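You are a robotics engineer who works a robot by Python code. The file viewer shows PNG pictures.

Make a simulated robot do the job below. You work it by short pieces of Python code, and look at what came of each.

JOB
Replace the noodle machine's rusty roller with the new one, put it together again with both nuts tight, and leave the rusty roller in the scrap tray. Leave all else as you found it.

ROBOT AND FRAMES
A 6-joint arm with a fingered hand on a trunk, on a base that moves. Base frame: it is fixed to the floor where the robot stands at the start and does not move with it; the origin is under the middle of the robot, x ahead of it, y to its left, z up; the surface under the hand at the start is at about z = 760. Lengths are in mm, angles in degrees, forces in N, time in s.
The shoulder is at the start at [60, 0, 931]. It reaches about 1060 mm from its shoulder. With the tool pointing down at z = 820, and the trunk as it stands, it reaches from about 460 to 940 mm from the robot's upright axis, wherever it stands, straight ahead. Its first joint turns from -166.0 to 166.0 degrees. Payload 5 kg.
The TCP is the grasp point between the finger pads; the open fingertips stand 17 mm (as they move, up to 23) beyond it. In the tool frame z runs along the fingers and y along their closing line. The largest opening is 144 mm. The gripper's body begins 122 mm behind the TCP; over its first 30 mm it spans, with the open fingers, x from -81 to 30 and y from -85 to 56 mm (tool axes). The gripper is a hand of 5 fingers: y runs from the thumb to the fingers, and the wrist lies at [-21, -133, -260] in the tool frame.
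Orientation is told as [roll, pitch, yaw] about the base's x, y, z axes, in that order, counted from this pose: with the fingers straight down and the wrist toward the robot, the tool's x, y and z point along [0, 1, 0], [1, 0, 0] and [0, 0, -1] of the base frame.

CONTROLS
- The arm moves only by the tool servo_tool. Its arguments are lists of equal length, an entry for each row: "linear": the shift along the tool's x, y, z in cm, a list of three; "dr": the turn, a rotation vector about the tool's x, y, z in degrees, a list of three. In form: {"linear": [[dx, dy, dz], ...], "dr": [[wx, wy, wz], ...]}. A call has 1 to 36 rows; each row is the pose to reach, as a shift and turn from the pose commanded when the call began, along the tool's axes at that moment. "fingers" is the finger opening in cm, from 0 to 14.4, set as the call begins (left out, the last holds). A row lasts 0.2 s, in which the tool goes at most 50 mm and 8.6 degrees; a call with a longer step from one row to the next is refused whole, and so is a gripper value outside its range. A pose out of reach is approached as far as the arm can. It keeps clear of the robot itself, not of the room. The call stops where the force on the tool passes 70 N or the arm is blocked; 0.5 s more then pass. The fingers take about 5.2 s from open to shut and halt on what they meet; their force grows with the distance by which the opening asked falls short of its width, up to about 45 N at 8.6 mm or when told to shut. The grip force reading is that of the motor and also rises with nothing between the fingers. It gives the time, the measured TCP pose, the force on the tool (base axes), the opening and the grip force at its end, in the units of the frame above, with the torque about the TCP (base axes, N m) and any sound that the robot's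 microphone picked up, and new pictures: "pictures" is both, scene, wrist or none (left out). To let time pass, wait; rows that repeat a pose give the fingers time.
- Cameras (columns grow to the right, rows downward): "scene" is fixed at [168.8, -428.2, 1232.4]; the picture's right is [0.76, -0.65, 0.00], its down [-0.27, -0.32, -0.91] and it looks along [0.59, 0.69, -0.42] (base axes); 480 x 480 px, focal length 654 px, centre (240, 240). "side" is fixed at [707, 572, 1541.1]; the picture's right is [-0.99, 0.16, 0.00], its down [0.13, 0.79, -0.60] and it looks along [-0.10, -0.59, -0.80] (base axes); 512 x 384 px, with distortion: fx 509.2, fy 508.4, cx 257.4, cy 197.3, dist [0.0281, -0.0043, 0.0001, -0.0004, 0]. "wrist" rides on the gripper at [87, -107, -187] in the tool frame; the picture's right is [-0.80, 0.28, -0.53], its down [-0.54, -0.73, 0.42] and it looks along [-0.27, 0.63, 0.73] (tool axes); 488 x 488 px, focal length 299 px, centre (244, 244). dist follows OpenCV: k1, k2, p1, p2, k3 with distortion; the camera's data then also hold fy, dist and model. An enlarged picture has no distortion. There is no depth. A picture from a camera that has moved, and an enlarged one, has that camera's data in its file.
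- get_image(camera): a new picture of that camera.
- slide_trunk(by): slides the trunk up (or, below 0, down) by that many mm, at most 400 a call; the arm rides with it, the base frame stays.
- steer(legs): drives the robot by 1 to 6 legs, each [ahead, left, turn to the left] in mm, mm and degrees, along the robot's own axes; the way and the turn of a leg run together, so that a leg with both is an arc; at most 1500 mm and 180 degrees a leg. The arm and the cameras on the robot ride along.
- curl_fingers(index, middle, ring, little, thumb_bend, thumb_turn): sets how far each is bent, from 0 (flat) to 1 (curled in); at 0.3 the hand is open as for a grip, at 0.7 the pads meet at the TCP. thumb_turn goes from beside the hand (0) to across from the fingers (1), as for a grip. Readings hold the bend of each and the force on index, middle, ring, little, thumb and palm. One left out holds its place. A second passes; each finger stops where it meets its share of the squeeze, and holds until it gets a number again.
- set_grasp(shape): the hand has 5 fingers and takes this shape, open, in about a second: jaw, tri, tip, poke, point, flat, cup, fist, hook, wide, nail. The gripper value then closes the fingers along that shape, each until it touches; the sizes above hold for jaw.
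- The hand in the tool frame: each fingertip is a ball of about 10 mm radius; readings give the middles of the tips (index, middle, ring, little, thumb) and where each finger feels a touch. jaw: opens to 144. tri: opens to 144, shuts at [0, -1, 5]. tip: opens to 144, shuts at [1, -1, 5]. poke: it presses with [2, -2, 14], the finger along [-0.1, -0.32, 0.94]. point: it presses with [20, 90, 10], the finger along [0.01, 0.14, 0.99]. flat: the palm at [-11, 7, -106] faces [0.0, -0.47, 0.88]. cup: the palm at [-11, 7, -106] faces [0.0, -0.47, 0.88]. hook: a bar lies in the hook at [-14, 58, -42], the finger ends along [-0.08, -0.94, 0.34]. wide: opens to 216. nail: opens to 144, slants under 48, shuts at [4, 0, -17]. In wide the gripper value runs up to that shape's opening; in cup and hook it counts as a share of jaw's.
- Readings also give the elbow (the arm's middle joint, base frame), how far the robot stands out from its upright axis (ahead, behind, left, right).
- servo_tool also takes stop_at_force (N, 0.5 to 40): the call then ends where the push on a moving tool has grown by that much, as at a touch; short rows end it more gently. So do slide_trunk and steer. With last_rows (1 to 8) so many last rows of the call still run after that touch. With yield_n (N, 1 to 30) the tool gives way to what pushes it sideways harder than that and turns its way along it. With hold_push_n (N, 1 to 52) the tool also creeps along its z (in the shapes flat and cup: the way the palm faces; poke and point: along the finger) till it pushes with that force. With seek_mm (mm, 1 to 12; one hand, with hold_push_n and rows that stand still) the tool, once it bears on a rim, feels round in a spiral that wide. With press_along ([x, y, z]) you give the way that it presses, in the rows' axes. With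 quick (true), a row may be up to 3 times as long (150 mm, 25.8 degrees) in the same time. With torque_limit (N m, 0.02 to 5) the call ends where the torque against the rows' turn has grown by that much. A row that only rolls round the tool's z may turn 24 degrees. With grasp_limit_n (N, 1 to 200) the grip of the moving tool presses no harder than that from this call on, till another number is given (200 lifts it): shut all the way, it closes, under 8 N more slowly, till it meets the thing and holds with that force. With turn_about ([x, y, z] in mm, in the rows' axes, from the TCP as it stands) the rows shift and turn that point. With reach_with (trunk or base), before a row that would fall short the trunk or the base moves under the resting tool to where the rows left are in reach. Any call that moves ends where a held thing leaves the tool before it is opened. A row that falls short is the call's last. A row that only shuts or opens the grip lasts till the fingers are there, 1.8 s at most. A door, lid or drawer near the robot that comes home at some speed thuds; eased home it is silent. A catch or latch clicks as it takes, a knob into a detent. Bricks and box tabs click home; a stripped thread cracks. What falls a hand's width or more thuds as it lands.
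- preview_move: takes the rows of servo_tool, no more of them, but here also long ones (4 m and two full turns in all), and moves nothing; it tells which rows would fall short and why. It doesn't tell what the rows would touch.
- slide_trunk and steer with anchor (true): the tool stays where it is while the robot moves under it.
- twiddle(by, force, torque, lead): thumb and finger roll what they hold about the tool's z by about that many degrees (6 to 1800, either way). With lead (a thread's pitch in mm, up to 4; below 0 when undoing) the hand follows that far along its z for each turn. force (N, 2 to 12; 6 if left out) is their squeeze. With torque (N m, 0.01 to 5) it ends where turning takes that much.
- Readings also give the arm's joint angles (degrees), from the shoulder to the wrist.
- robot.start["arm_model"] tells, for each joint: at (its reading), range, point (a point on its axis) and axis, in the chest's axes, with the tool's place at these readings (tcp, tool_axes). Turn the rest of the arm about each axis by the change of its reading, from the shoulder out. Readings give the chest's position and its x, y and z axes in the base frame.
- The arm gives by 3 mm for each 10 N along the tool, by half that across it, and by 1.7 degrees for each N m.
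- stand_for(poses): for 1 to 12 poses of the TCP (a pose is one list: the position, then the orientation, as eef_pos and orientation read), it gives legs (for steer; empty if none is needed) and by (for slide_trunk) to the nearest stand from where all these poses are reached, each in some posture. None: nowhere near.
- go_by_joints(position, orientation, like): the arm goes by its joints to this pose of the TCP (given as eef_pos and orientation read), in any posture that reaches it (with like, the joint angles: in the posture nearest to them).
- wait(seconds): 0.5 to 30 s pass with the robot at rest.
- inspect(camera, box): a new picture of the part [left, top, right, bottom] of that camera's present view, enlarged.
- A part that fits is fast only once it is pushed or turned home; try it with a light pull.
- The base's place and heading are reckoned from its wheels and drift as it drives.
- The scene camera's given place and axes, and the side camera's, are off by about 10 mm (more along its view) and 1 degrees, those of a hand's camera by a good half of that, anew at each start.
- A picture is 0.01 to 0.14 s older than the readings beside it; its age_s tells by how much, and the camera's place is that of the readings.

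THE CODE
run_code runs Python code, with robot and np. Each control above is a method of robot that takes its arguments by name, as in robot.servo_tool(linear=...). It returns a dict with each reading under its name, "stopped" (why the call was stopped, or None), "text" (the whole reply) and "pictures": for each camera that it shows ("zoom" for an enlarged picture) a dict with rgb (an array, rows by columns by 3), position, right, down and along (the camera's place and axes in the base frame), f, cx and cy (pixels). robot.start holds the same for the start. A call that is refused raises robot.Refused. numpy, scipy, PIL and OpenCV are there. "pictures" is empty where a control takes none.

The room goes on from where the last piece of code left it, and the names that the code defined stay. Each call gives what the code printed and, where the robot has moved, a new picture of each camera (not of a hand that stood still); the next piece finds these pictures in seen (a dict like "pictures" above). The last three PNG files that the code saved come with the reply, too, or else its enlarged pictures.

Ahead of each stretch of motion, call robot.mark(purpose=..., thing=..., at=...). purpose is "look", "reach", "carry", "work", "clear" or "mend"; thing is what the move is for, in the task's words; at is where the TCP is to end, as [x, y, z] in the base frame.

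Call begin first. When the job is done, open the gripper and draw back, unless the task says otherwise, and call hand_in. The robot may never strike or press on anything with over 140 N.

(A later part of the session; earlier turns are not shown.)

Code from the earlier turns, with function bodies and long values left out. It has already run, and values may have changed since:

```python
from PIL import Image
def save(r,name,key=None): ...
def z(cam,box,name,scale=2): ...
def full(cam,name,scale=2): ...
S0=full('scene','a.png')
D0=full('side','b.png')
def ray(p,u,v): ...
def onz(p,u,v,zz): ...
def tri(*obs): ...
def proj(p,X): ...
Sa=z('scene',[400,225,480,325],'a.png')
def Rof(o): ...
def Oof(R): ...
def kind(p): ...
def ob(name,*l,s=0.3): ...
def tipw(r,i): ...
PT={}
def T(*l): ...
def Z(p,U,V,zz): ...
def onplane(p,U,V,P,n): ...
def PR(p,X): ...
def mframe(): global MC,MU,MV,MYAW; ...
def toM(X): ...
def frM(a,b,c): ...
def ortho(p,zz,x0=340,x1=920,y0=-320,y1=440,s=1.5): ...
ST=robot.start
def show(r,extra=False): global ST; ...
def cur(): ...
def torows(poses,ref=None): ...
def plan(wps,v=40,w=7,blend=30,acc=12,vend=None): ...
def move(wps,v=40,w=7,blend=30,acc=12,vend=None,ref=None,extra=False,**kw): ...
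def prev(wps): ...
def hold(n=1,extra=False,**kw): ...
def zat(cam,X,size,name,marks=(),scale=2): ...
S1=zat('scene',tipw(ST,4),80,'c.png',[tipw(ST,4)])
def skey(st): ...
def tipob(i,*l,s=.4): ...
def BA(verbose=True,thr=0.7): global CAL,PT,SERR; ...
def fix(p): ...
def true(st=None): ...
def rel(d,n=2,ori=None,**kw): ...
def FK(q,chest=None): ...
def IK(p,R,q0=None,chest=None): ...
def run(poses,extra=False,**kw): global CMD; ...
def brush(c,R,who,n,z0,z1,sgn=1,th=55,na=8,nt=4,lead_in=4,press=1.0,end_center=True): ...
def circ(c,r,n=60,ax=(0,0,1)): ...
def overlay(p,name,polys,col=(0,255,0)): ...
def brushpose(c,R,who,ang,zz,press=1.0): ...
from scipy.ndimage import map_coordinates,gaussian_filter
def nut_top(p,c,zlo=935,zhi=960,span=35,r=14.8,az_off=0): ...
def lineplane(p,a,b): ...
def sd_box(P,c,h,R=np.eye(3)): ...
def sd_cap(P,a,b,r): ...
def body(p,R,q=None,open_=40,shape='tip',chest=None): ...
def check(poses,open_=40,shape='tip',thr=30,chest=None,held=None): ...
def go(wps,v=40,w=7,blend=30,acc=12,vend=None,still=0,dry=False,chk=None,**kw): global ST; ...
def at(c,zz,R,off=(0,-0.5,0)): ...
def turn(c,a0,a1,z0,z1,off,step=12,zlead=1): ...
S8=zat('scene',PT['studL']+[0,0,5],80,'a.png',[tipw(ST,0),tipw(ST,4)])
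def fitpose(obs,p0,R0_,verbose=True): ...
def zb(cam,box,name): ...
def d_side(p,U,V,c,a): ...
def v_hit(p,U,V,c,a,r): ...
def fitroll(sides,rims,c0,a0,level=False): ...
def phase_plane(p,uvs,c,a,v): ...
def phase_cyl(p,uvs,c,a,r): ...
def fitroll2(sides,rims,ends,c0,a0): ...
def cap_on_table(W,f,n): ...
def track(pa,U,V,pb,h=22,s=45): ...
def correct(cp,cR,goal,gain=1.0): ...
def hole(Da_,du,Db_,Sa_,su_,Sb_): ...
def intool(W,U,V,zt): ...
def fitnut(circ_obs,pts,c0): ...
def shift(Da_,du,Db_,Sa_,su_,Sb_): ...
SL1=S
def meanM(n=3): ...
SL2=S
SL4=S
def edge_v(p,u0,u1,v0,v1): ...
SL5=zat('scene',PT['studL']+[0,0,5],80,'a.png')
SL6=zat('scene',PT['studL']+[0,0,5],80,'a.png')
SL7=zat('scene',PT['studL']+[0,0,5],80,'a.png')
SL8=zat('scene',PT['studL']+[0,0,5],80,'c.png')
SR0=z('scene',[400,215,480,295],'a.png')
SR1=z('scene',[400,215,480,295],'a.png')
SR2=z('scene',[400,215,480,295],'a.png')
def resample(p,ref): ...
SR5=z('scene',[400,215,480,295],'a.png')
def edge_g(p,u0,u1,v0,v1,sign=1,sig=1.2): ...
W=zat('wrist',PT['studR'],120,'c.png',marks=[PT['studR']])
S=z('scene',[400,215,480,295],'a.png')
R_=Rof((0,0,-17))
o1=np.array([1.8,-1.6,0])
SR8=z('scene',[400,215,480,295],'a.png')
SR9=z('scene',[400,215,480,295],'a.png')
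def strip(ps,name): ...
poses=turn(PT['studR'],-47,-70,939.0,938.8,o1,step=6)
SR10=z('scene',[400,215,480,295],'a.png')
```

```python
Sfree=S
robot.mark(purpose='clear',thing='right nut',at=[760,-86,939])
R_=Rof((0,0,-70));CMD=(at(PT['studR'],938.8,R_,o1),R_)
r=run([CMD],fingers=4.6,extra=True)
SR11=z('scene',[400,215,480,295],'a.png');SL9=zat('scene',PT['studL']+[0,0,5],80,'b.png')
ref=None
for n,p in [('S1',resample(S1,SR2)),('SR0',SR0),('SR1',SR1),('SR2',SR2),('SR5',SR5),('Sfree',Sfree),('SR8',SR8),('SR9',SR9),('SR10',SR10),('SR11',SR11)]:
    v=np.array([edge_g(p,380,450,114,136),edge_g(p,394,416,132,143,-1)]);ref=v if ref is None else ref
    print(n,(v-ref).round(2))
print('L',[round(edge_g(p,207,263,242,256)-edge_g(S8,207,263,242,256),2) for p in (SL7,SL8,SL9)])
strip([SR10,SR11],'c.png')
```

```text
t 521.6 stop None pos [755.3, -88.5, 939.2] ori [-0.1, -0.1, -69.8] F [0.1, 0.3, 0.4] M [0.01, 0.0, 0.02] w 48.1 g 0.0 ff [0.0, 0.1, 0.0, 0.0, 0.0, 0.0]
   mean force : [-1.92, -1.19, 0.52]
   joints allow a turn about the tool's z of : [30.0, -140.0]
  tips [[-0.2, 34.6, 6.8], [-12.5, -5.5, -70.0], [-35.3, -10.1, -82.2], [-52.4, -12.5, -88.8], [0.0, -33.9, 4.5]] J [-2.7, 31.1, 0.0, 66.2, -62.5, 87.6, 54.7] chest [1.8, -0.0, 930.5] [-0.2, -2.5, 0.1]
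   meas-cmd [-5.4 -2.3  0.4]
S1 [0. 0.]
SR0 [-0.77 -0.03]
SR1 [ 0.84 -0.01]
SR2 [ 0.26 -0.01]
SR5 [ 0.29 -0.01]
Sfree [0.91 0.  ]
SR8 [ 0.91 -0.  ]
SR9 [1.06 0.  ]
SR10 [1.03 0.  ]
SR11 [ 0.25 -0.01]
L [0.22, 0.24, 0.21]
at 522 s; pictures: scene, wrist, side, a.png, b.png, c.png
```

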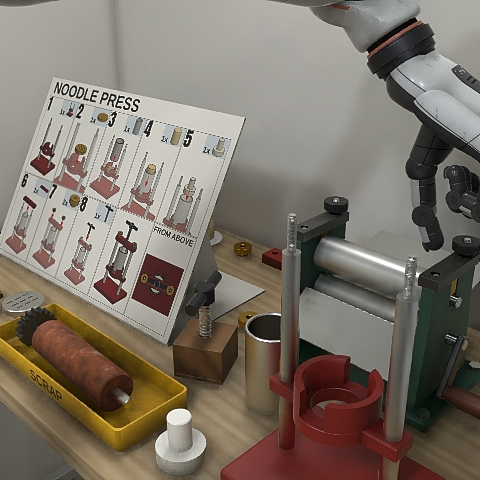

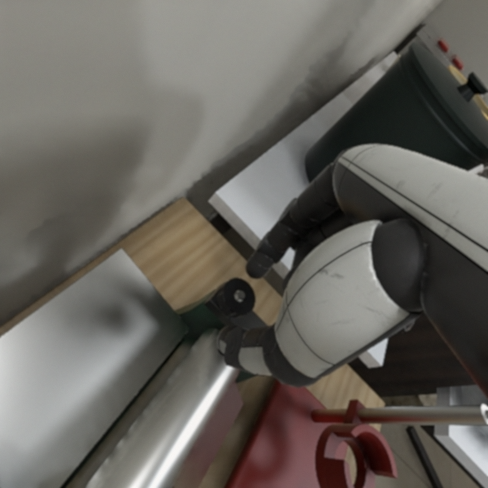

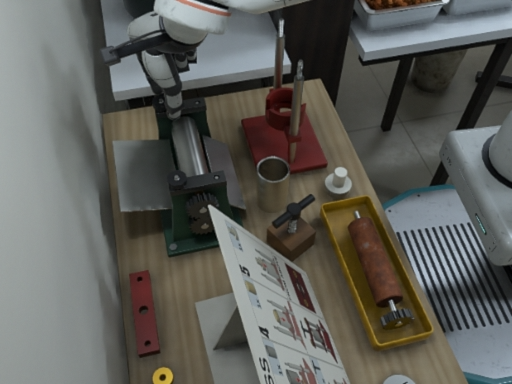

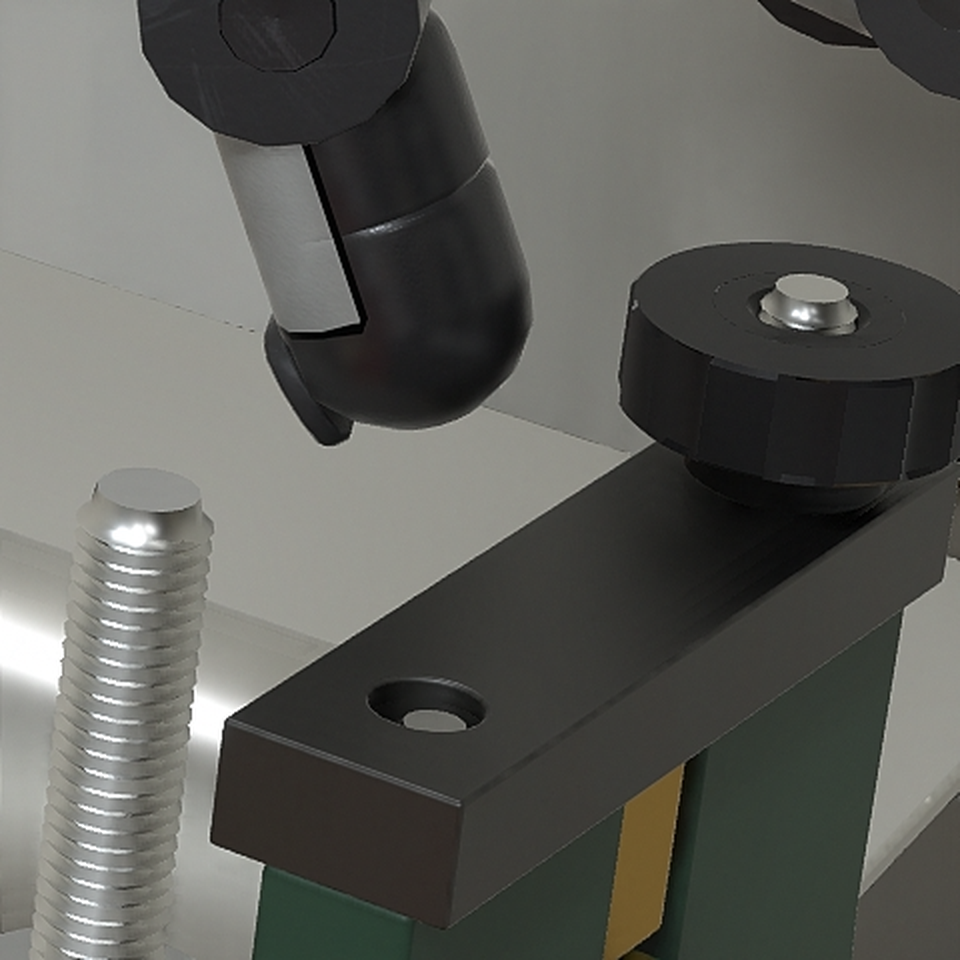

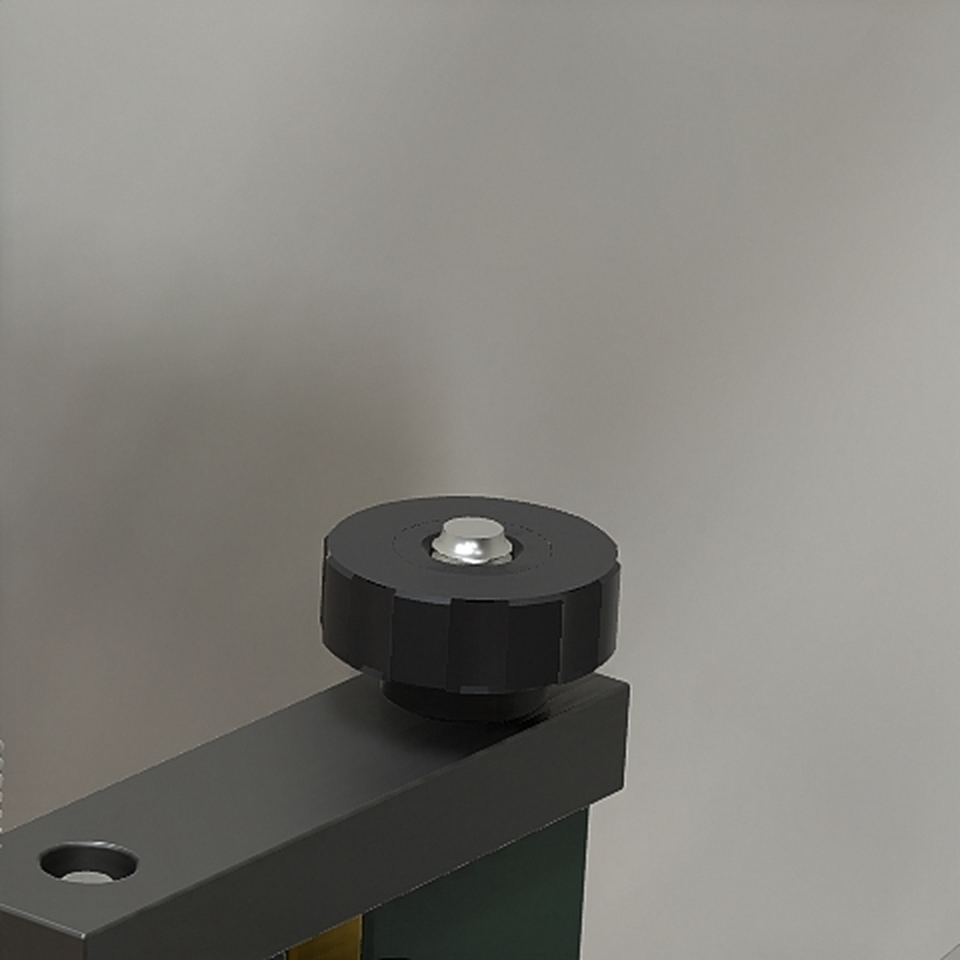

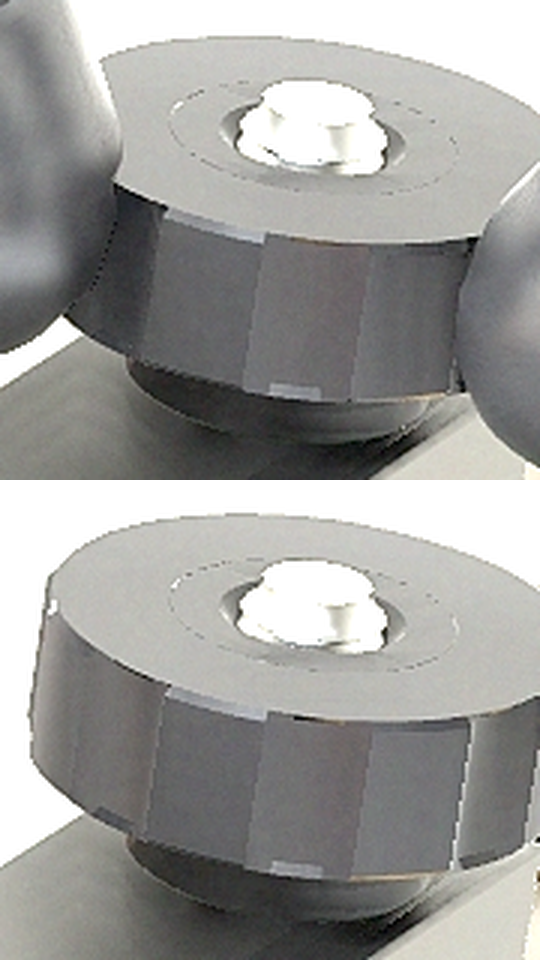

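```python
def unwrap(p,c,zt):
    q=fix(p);g=p['rgb'].astype(float).mean(2);xs=np.linspace(-16,16,320);Xg,Yg=np.meshgrid(xs,xs)
    uv=proj(q,np.stack([c[0]-Yg.ravel(),c[1]-Xg.ravel(),np.full(Xg.size,zt)],1))-.5
    im=map_coordinates(g,[uv[1],uv[0]],order=1).reshape(320,320);m=((np.hypot(Xg,Yg)<13.8)&(np.hypot(Xg,Yg)>6)&(im<85)).astype(float)
    lo=gaussian_filter(im*m,18)/(gaussian_filter(m,18)+1e-6);hi=gaussian_filter(im*m,2.5)/(gaussian_filter(m,2.5)+1e-6)
    return np.clip(128+(hi-lo)*45*m,0,255).astype(np.uint8)
def avg(ps): return dict(ps[0],rgb=np.mean([p['rgb'].astype(float) for p in ps],0))
now=[zat('scene',PT['studL']+[0,0,5],80,'b.png') for i in range(6)]
ims=[unwrap(p,PT['studL'],937.55) for p in (SL1,SL2,avg([SL4,SL5]),SL6,SL7,avg(now))]
Image.fromarray(np.vstack([np.hstack(ims[:3]),np.hstack(ims[3:])])).save('a.png')
```

```text
at 522 s; pictures: b.png, a.png
```

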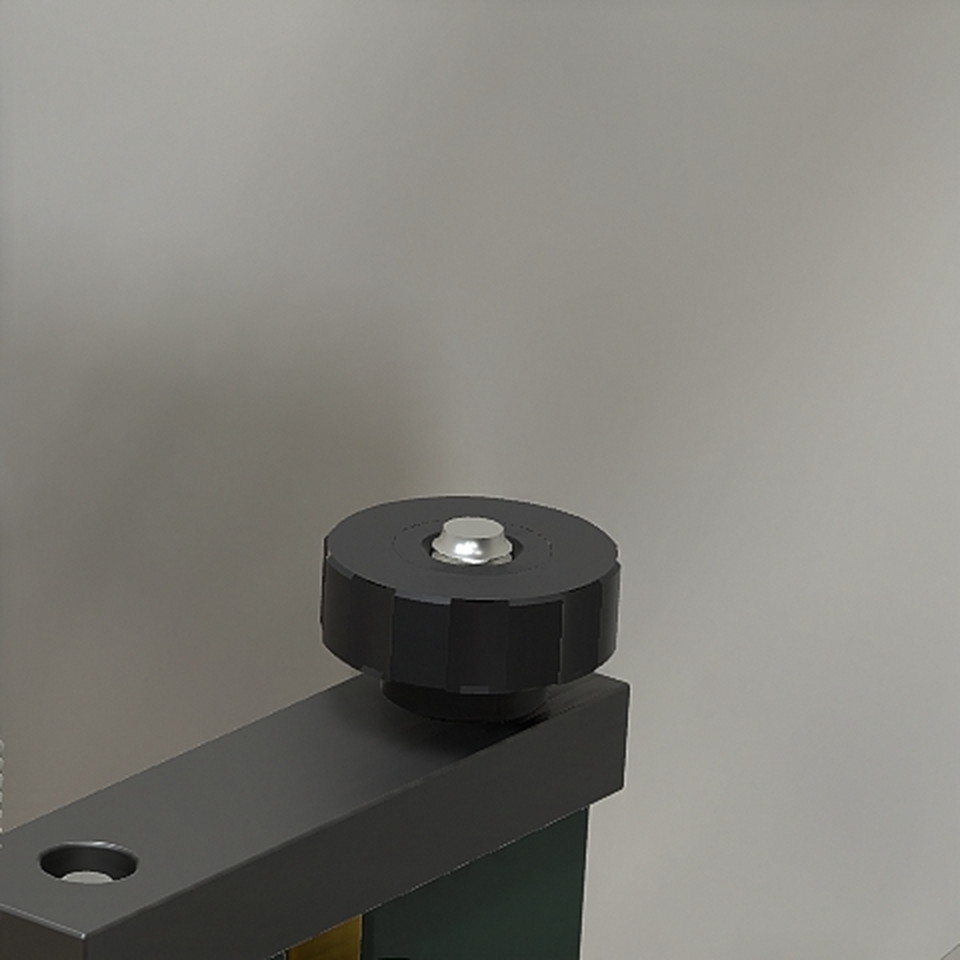

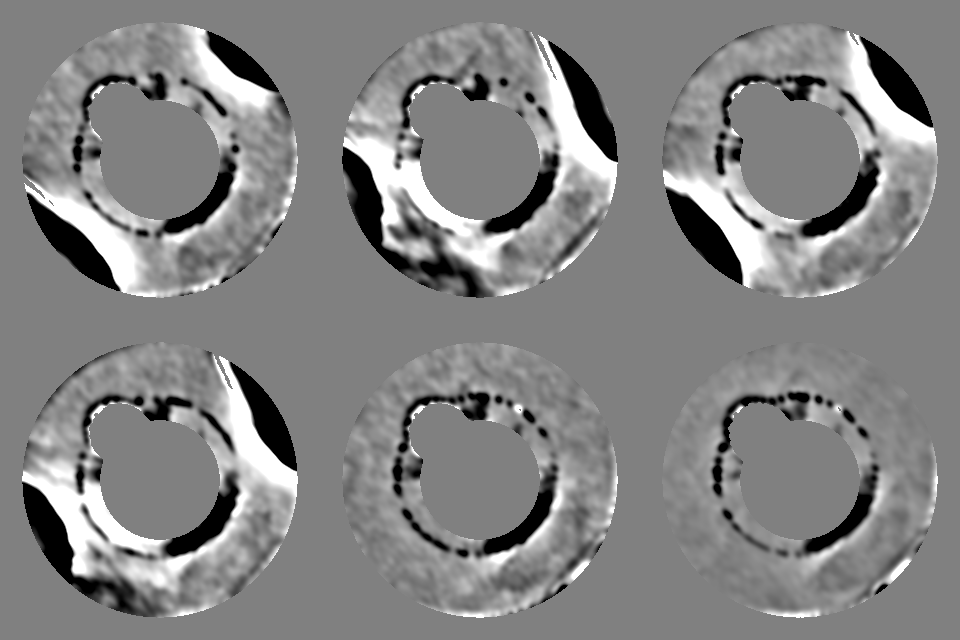

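```python
robot.mark(purpose='reach',thing='left nut',at=[748,82,940])
CMD=(cur()[0]+np.array([0.6,0.2,0]),Rof((0,0,-70)));R17=Rof((0,0,-17));o1=np.array([1.2,-1.6,0])
wp=[(CMD[0]+[0,3,42],(0,0,-64)),(at(PT['studL'],980,R17,o1),R17),(at(PT['studL'],958,R17,o1),R17)]
r=go(wp,v=36,w=7,acc=11,blend=[18,14],chk=dict(thr=50,open_=46))
e_=cur()[0]-CMD[0];e_[2]=0
if np.linalg.norm(e_)>1.5: CMD=(CMD[0]+e_*0.8,CMD[1])
r=go([(at(PT['studL'],940.3,R17,o1),R17)],v=8,acc=6,vend=4,fingers=4.0)
W=zat('wrist',PT['studL'],120,'c.png',marks=[PT['studL']]);SL10=zat('scene',PT['studL']+[0,0,5],80,'a.png');print(ST['fingertips'],round(edge_g(SL10,207,263,242,256)-edge_g(S8,207,263,242,256),2))
```

```text
12 rows ikerr 0.0 minJ3 65 q [-10.  19.  81. -37.  56.  23.] {'wall': (47, 'cam', 0), 'cheekR': (15, 'thumb', 0), 'studR': (18, 'thumb', 0), 'cheekL': (20, 'thumb', 11), 'studL': (21, 'thumb', 11)}
t 524.4 stop None pos [750.1, 87.6, 957.4] ori [-0.2, -0.2, -17.2] F [-1.2, -1.0, 0.7] M [0.02, -0.02, 0.03] w 47.8 g 0.1 ff [0.0, 0.0, 0.0, 0.0, 0.0, 0.0]
   joints allow a turn about the tool's z of : [70.0, -100.0]
   meas-cmd [ 2.1  4.5 -0.6]
t 525.5 stop None pos [748.6, 82.6, 939.1] ori [-0.1, -0.2, -17.2] F [0.3, 0.5, -0.3] M [-0.01, 0.03, 0.01] w 37.0 g 0.0 ff [0.1, 0.0, 0.0, 0.0, 0.1, 0.0]
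   joints allow a turn about the tool's z of : [70.0, -110.0]
   meas-cmd [ 0.6 -0.5 -1.2]
c.png [746.8  84.7 939.8] [487.7 485.7]
[[-0.2, 28.8, 6.4], [-12.5, -6.6, -67.7], [-36.1, -10.1, -78.8], [-52.5, -12.1, -87.7], [-0.9, -31.4, 4.5]] 0.23
at 526 s; pictures: scene, wrist, side, c.png, a.png
```

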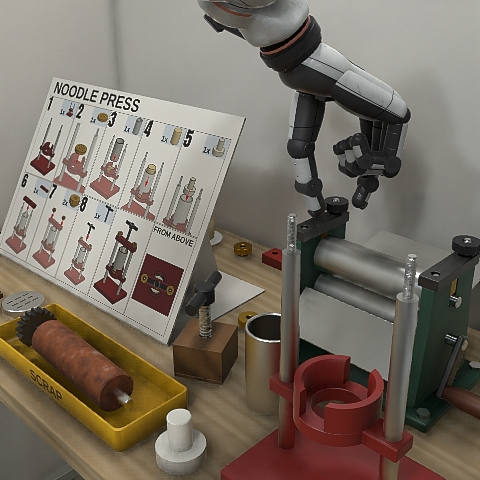

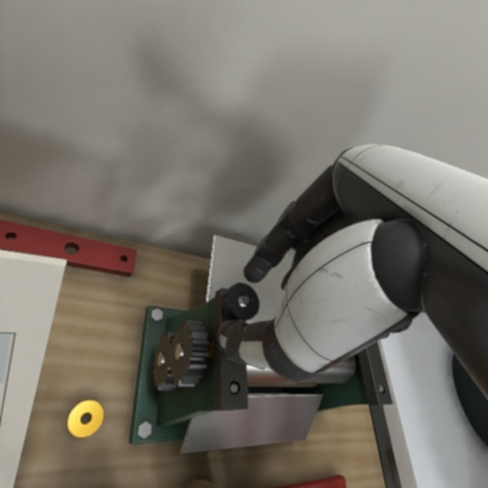

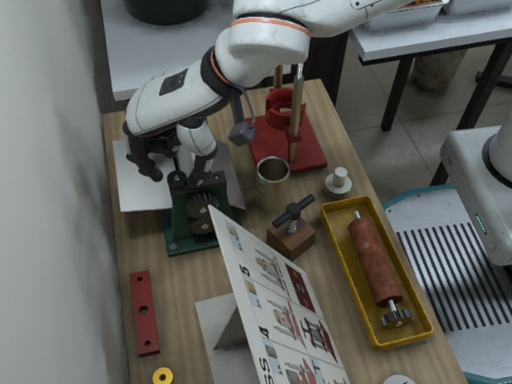

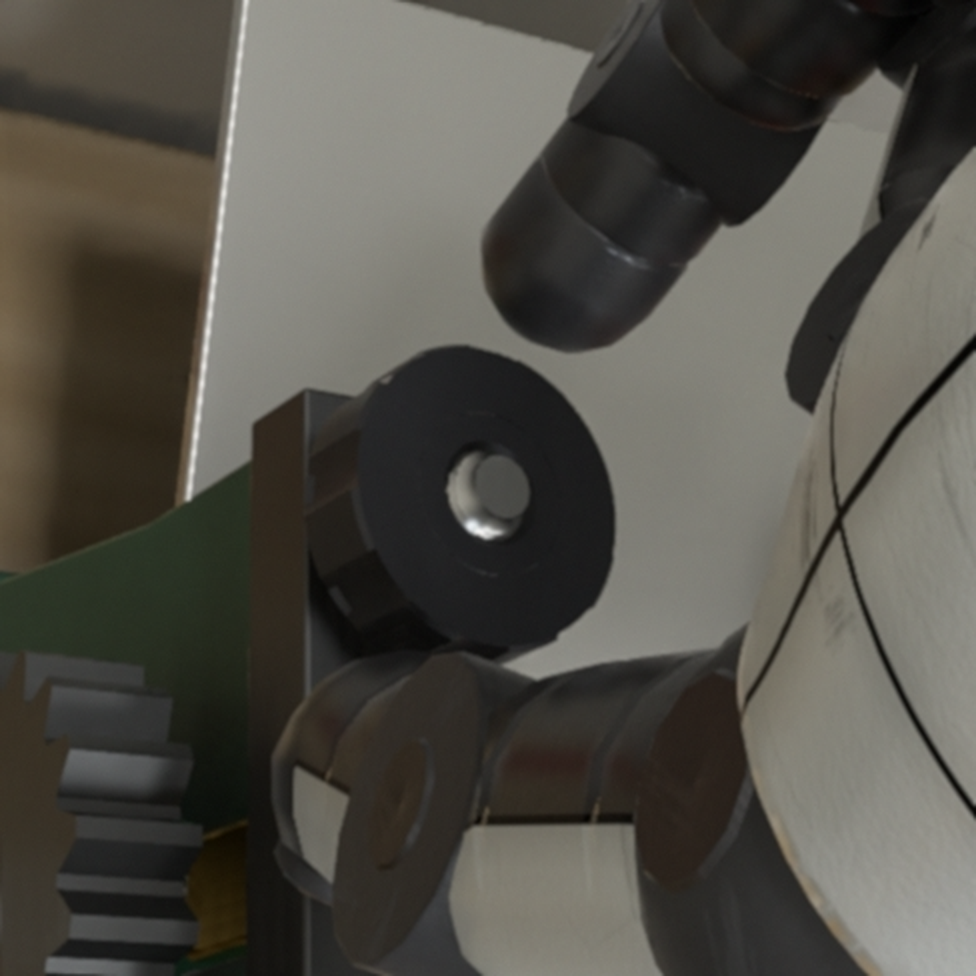

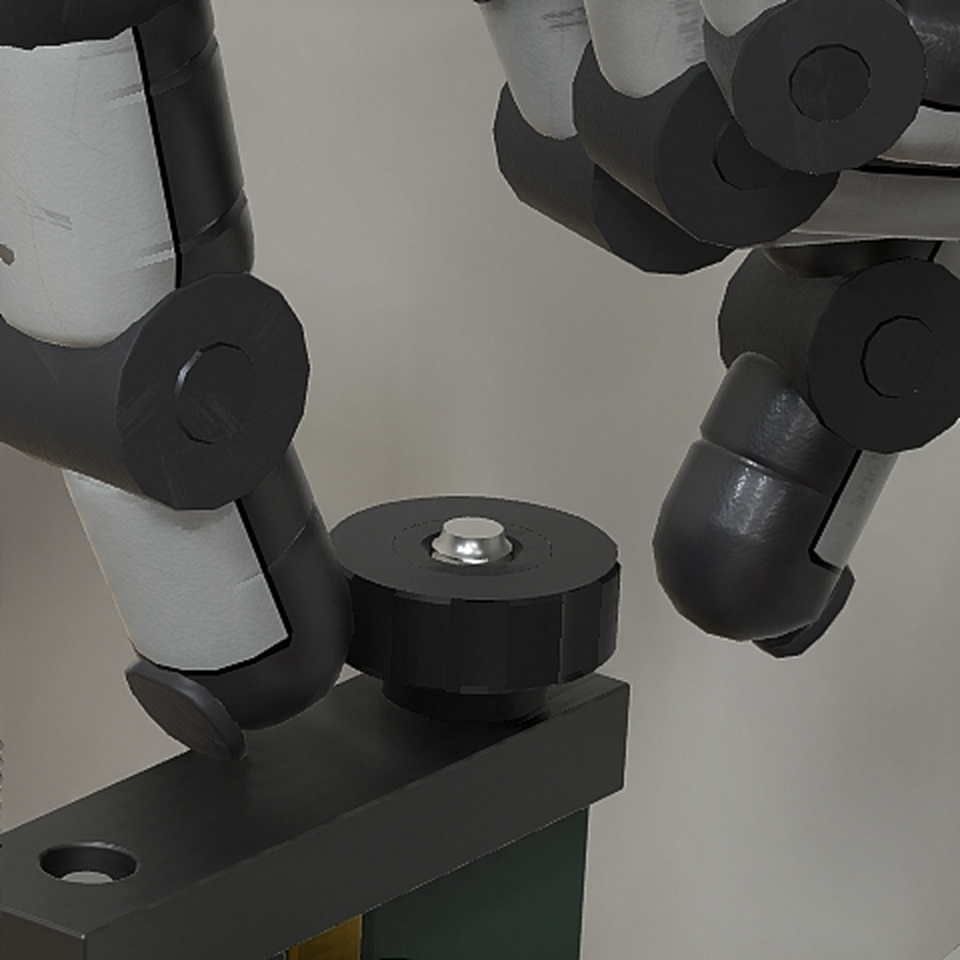

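```python
print(intool(W,502,486,-0.3))
robot.mark(purpose='work',thing='left nut',at=[747,83,939])
r=run([CMD],fingers=0,grasp_limit_n=18,extra=True)
SL11=zat('scene',PT['studL']+[0,0,5],80,'a.png')
r=run(turn(PT['studL'],-17,-48,940.3,939.2,o1,step=5),torque_limit=0.45,stop_at_force=12,extra=True)
SL12=zat('scene',PT['studL']+[0,0,5],80,'a.png')
print([round(edge_g(p,215,258,242,256)-edge_g(S8,215,258,242,256),2) for p in (SL6,SL10,SL11,SL12)])
def stripL(ps,name):
    ims=[]
    for p in ps:
        c=p['rgb'][240:370,150:320].astype(float);c=np.clip((c/80)**.8*255,0,255).astype(np.uint8);ims.append(np.array(Image.fromarray(c).resize((510,390),Image.LANCZOS)))
    Image.fromarray(np.vstack(ims)).save(name)
stripL([SL10,SL11,SL12],'b.png')
```

```text
[-0.08 -1.36 -0.3 ]
t 527.0 stop None pos [748.5, 82.4, 938.8] ori [-0.2, -0.2, -17.3] F [-0.6, 0.1, 0.2] M [-0.02, -0.03, -0.04] w 20.9 g 18.2 ff [18.0, 0.0, 0.0, 0.0, 18.3, 0.0]
   mean force : [0.34, -0.18, 0.35]
   touch : [[1.1, 10.4, 6.4], None, None, None, [0.0, -16.4, 4.4]]
   joints allow a turn about the tool's z of : [70.0, -110.0]
  tips [[0.3, 17.1, 6.3], [-12.0, -6.1, -76.1], [-34.7, -10.2, -86.4], [-51.4, -10.2, -94.7], [0.6, -25.2, 4.2]] J [-10.4, 19.2, 0.0, 83.4, -37.4, 53.5, 25.1] chest [1.5, 1.0, 930.0] [-0.2, -2.6, 0.1]
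   meas-cmd [ 0.5 -0.7 -1.5]
t 529.4 stop None pos [744.6, 77.9, 939.9] ori [-0.2, 0.0, -48.1] F [-7.0, -7.0, 1.4] M [-0.05, -0.02, 0.12] w 18.5 g 18.4 ff [16.0, 0.0, 0.0, 0.1, 19.3, 0.1]
   touch : [[3.7, 10.3, 5.7], None, None, None, [0.8, -16.0, 3.9]]
   joints allow a turn about the tool's z of : [40.0, -140.0]
  tips [[2.0, 17.1, 5.6], [-11.2, -1.9, -82.8], [-36.3, -6.0, -94.2], [-53.1, -7.2, -100.1], [-3.4, -23.8, 4.6]] J [-15.8, 26.2, 0.0, 73.6, -58.6, 78.9, 52.2] chest [0.6, 0.6, 931.0] [-0.3, -2.6, 0.1]
   meas-cmd [-2.4 -4.8  0.7]
[0.92, 0.22, 0.9, 0.97]
at 529 s; pictures: scene, wrist, side, a.png, b.png
```

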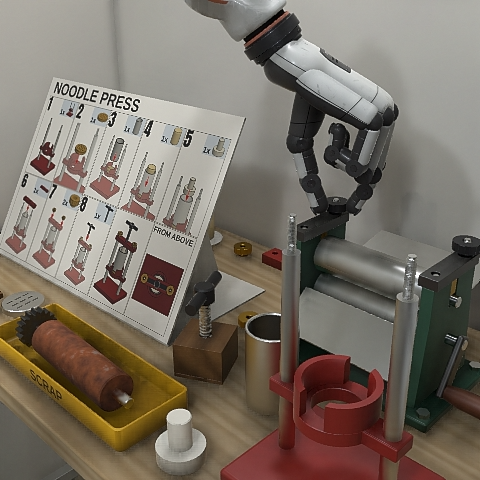

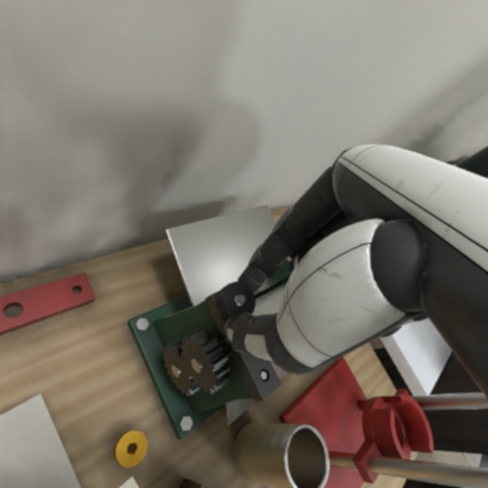

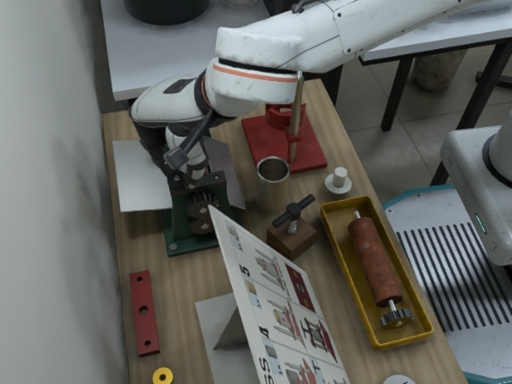

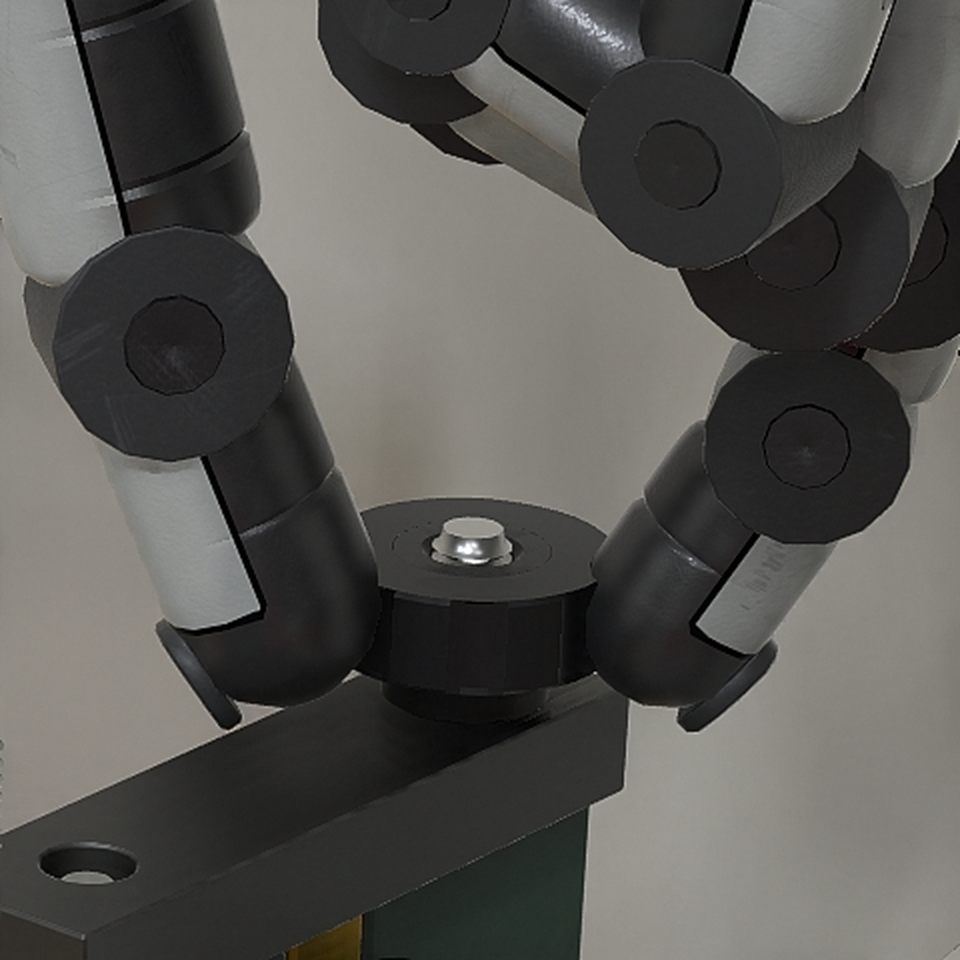

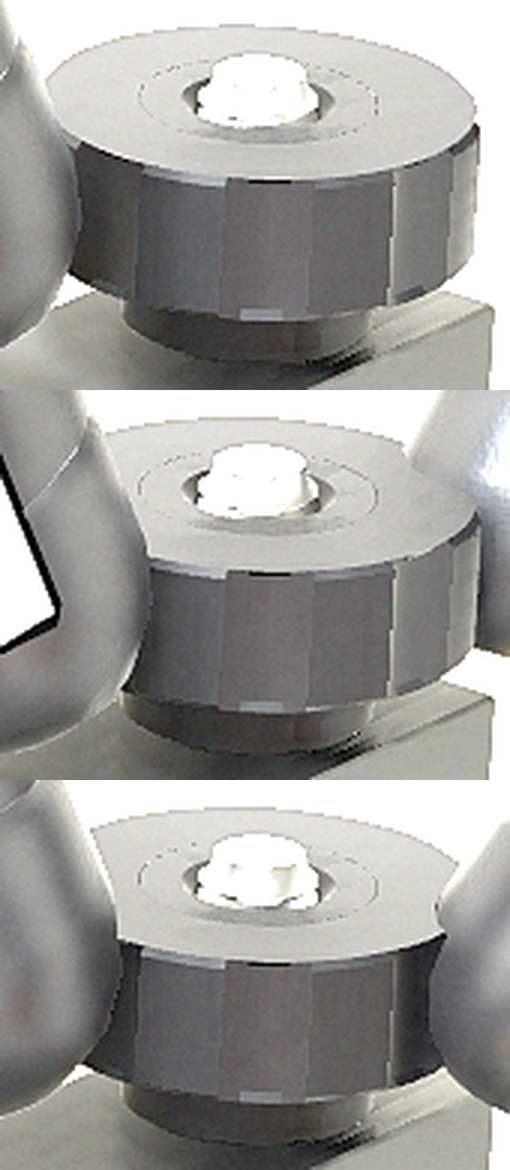

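```python
robot.mark(purpose='clear',thing='left nut',at=[660,20,1100])
r=run([CMD],fingers=4.8)
wp=[(CMD[0]+[0,-1,55],CMD[1]),((660,20,1100),(0,0,-5))]
r=go(wp,v=30,w=6,acc=9,blend=30,still=3,chk=dict(thr=80,open_=100),fingers=10.0)
print(ST['finger forces'],ST['width'])
SF=z('scene',[270,180,480,390],'a.png');DF=z('side',[100,80,340,260],'b.png');WF=zat('wrist',(PT['studL']+PT['studR'])/2+[-25,0,-40],240,'c.png')
```

```text
t 531.5 stop None pos [745.0, 78.0, 939.9] ori [-0.1, 0.0, -48.0] F [0.3, -0.1, -1.0] M [-0.01, 0.0, 0.0] w 47.8 g 0.1 ff [0.0, 0.0, 0.0, 0.1, 0.1, 0.1]
   mean force : [-1.63, -1.15, 0.09]
   joints allow a turn about the tool's z of : [50.0, -140.0]
   meas-cmd [-2.  -4.7  0.7]
15 rows ikerr 0.0 minJ3 68 q [ -1.   3.  81. -23.  69. -12.] {'wall': (58, 'index', 0), 'sign': (43, 'thenar', 0), 'cheekL': (28, 'thumb', 0), 'studL': (39, 'curl', 0), 'feed': (58, 'index', 0)}
t 534.6 stop None pos [662.0, 20.0, 1098.1] ori [0.0, -0.1, -5.2] F [0.5, -0.1, 0.5] M [0.02, 0.0, 0.02] w 102.8 g 0.1 ff [0.1, 0.0, 0.0, 0.0, 0.0, 0.0]
   mean force : [-0.25, -0.27, -0.36]
   joints allow a turn about the tool's z of : [90.0, -90.0]
   meas-cmd [ 2.   0.  -1.9]
[0.1, 0.0, 0.0, 0.0, 0.0, 0.0] 102.8
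at 535 s; pictures: scene, wrist, side, a.png, b.png, c.png
```

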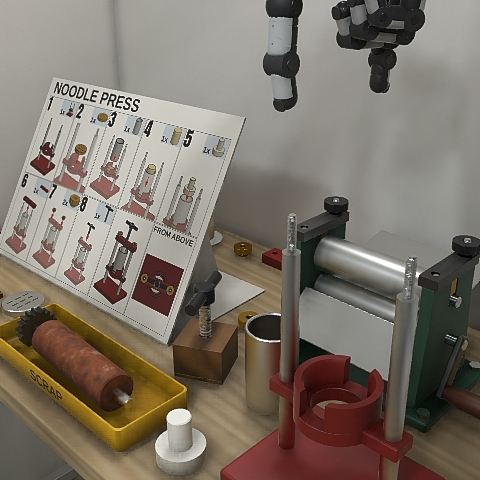

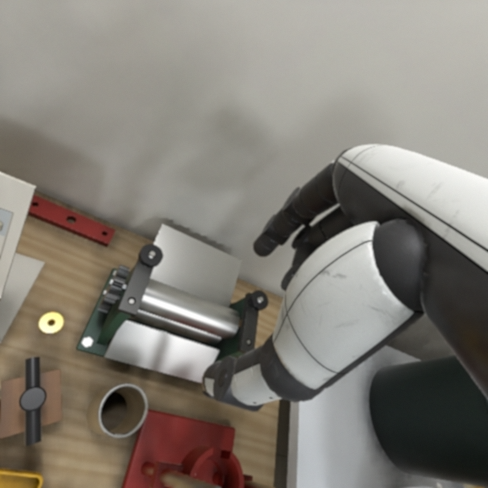

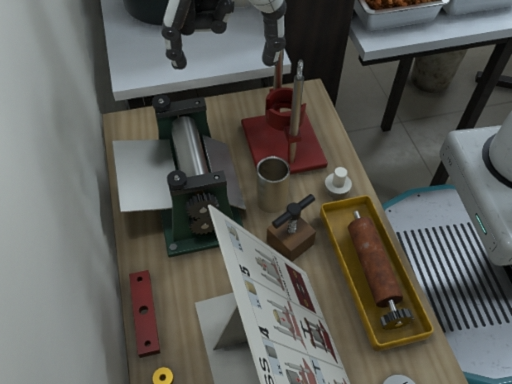

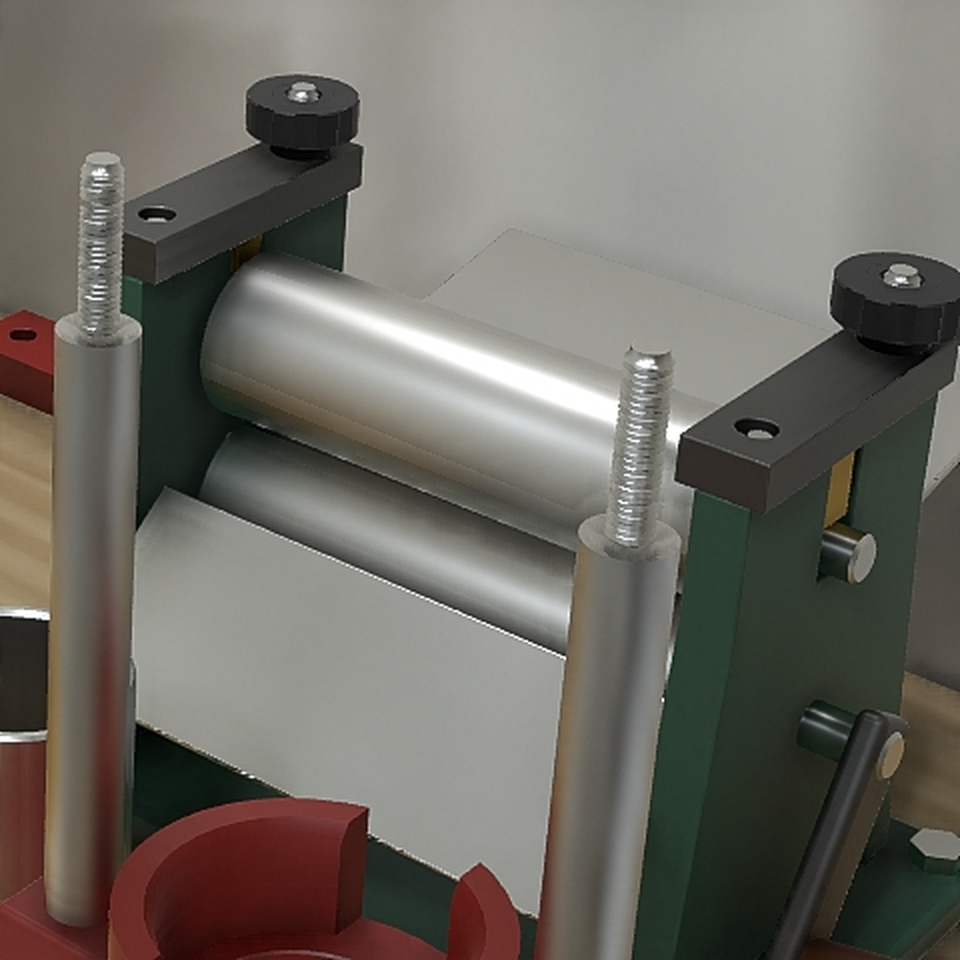

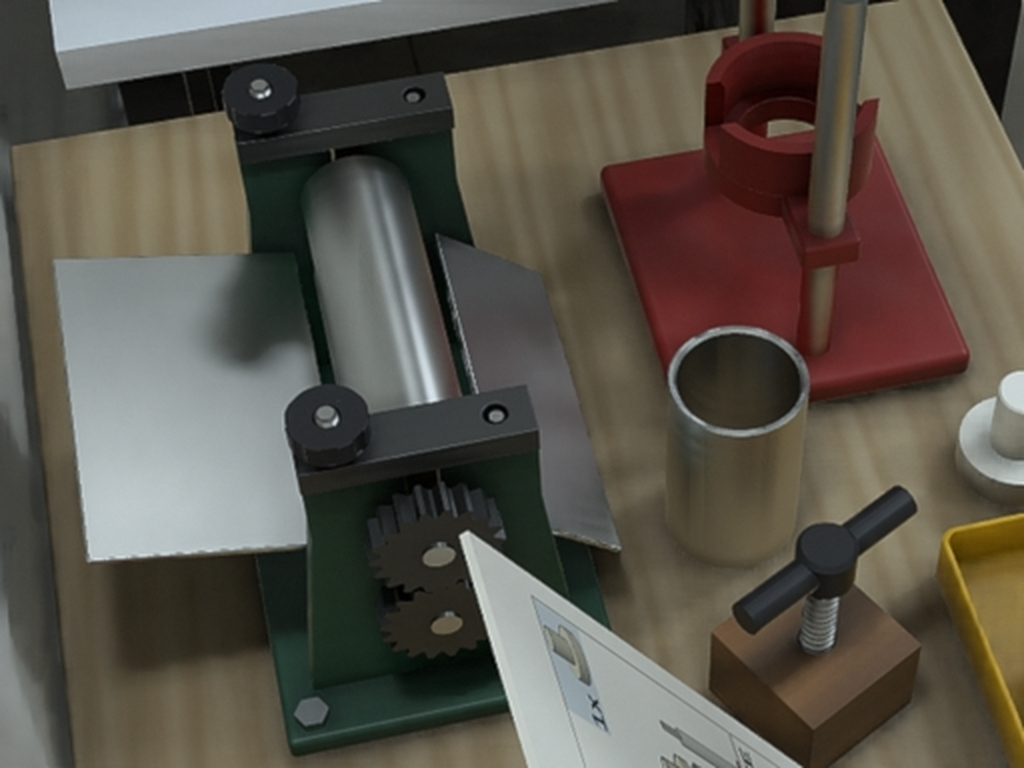

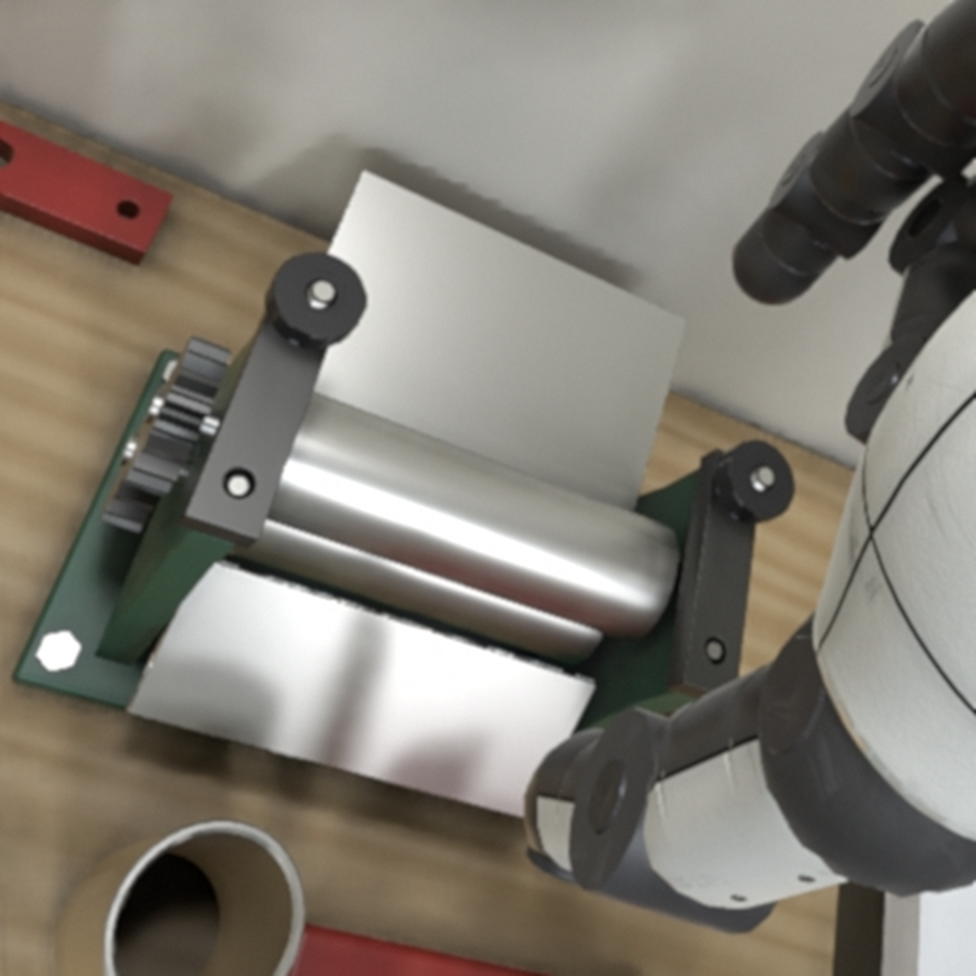

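```python
SLf=zat('scene',PT['studL']+[0,0,5],80,'a.png');SRf=z('scene',[400,215,480,295],'a.png')
print('L',nut_top(SLf,PT['studL']),nut_top(S8,PT['studL']),'R',nut_top(SRf,PT['studR']),nut_top(Sa,PT['studR']))
s_=robot.get_image(camera='scene')['pictures']['scene'];d_=robot.get_image(camera='side')['pictures']['side']
Image.fromarray(np.hstack([S0['rgb'],s_['rgb']])).resize((1440,720),Image.LANCZOS).save('a.png')
Image.fromarray(np.hstack([D0['rgb'],d_['rgb']])).resize((1536,576),Image.LANCZOS).save('b.png')
stripL([SL12,SLf],'c.png')
```

```text
L (937.6, 74.7) (937.65, 57.1) R (937.45, 67.4) (937.55, 80.5)
at 535 s; pictures: a.png, b.png, c.png
```

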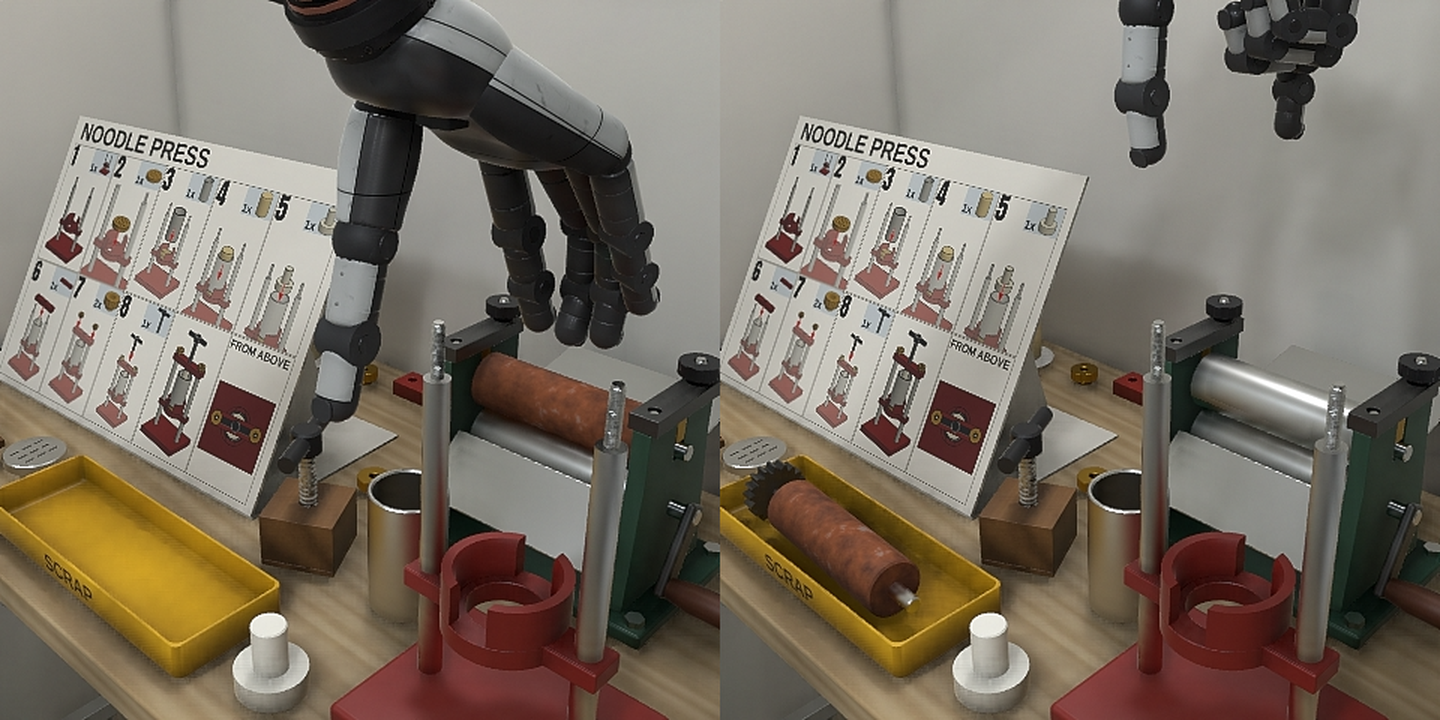

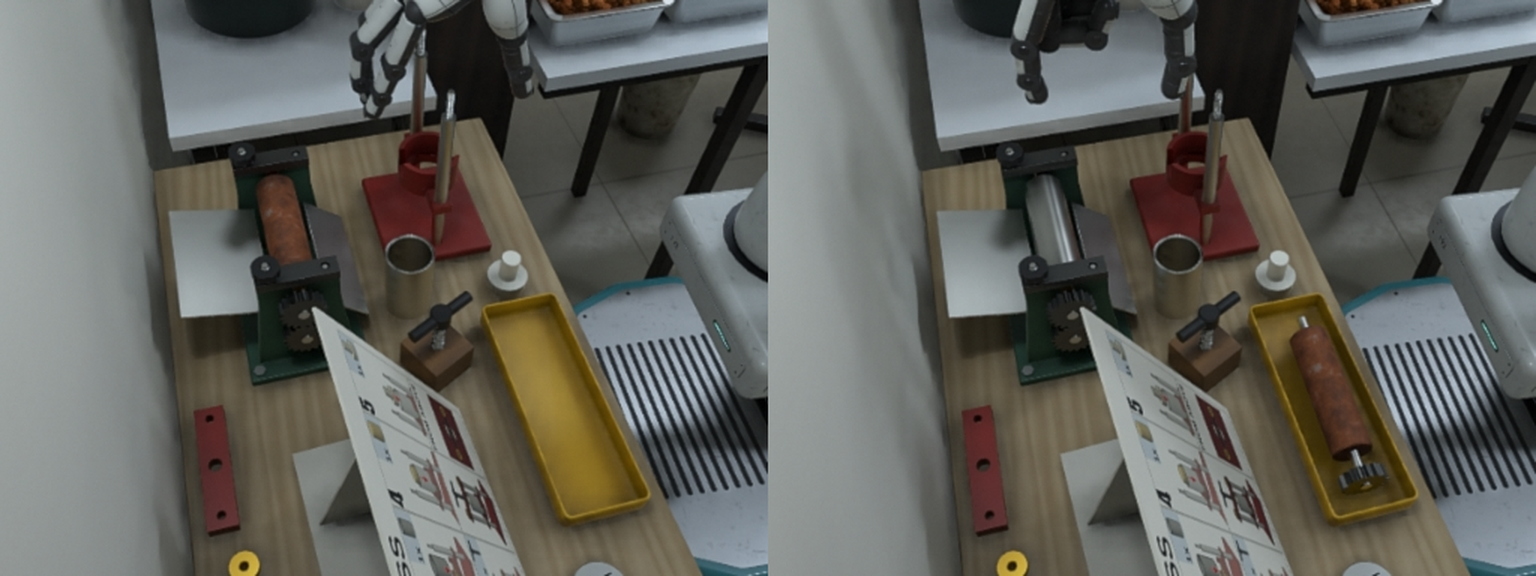

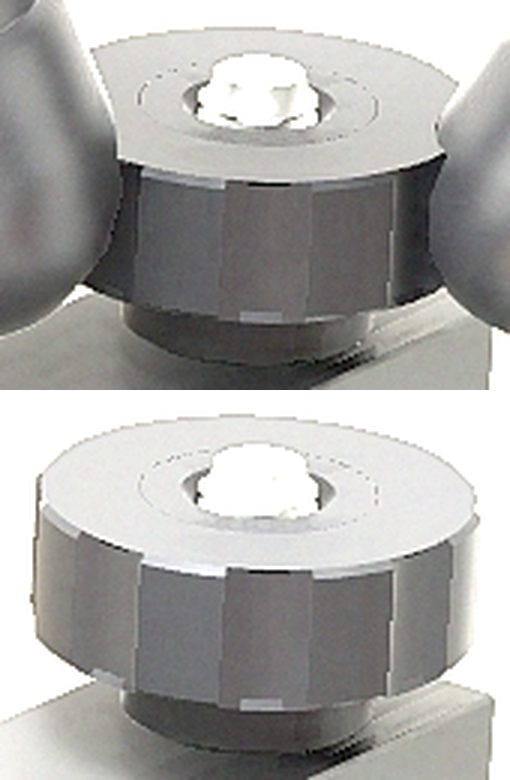

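Request:
hand_in()

```text
Handed in.
```

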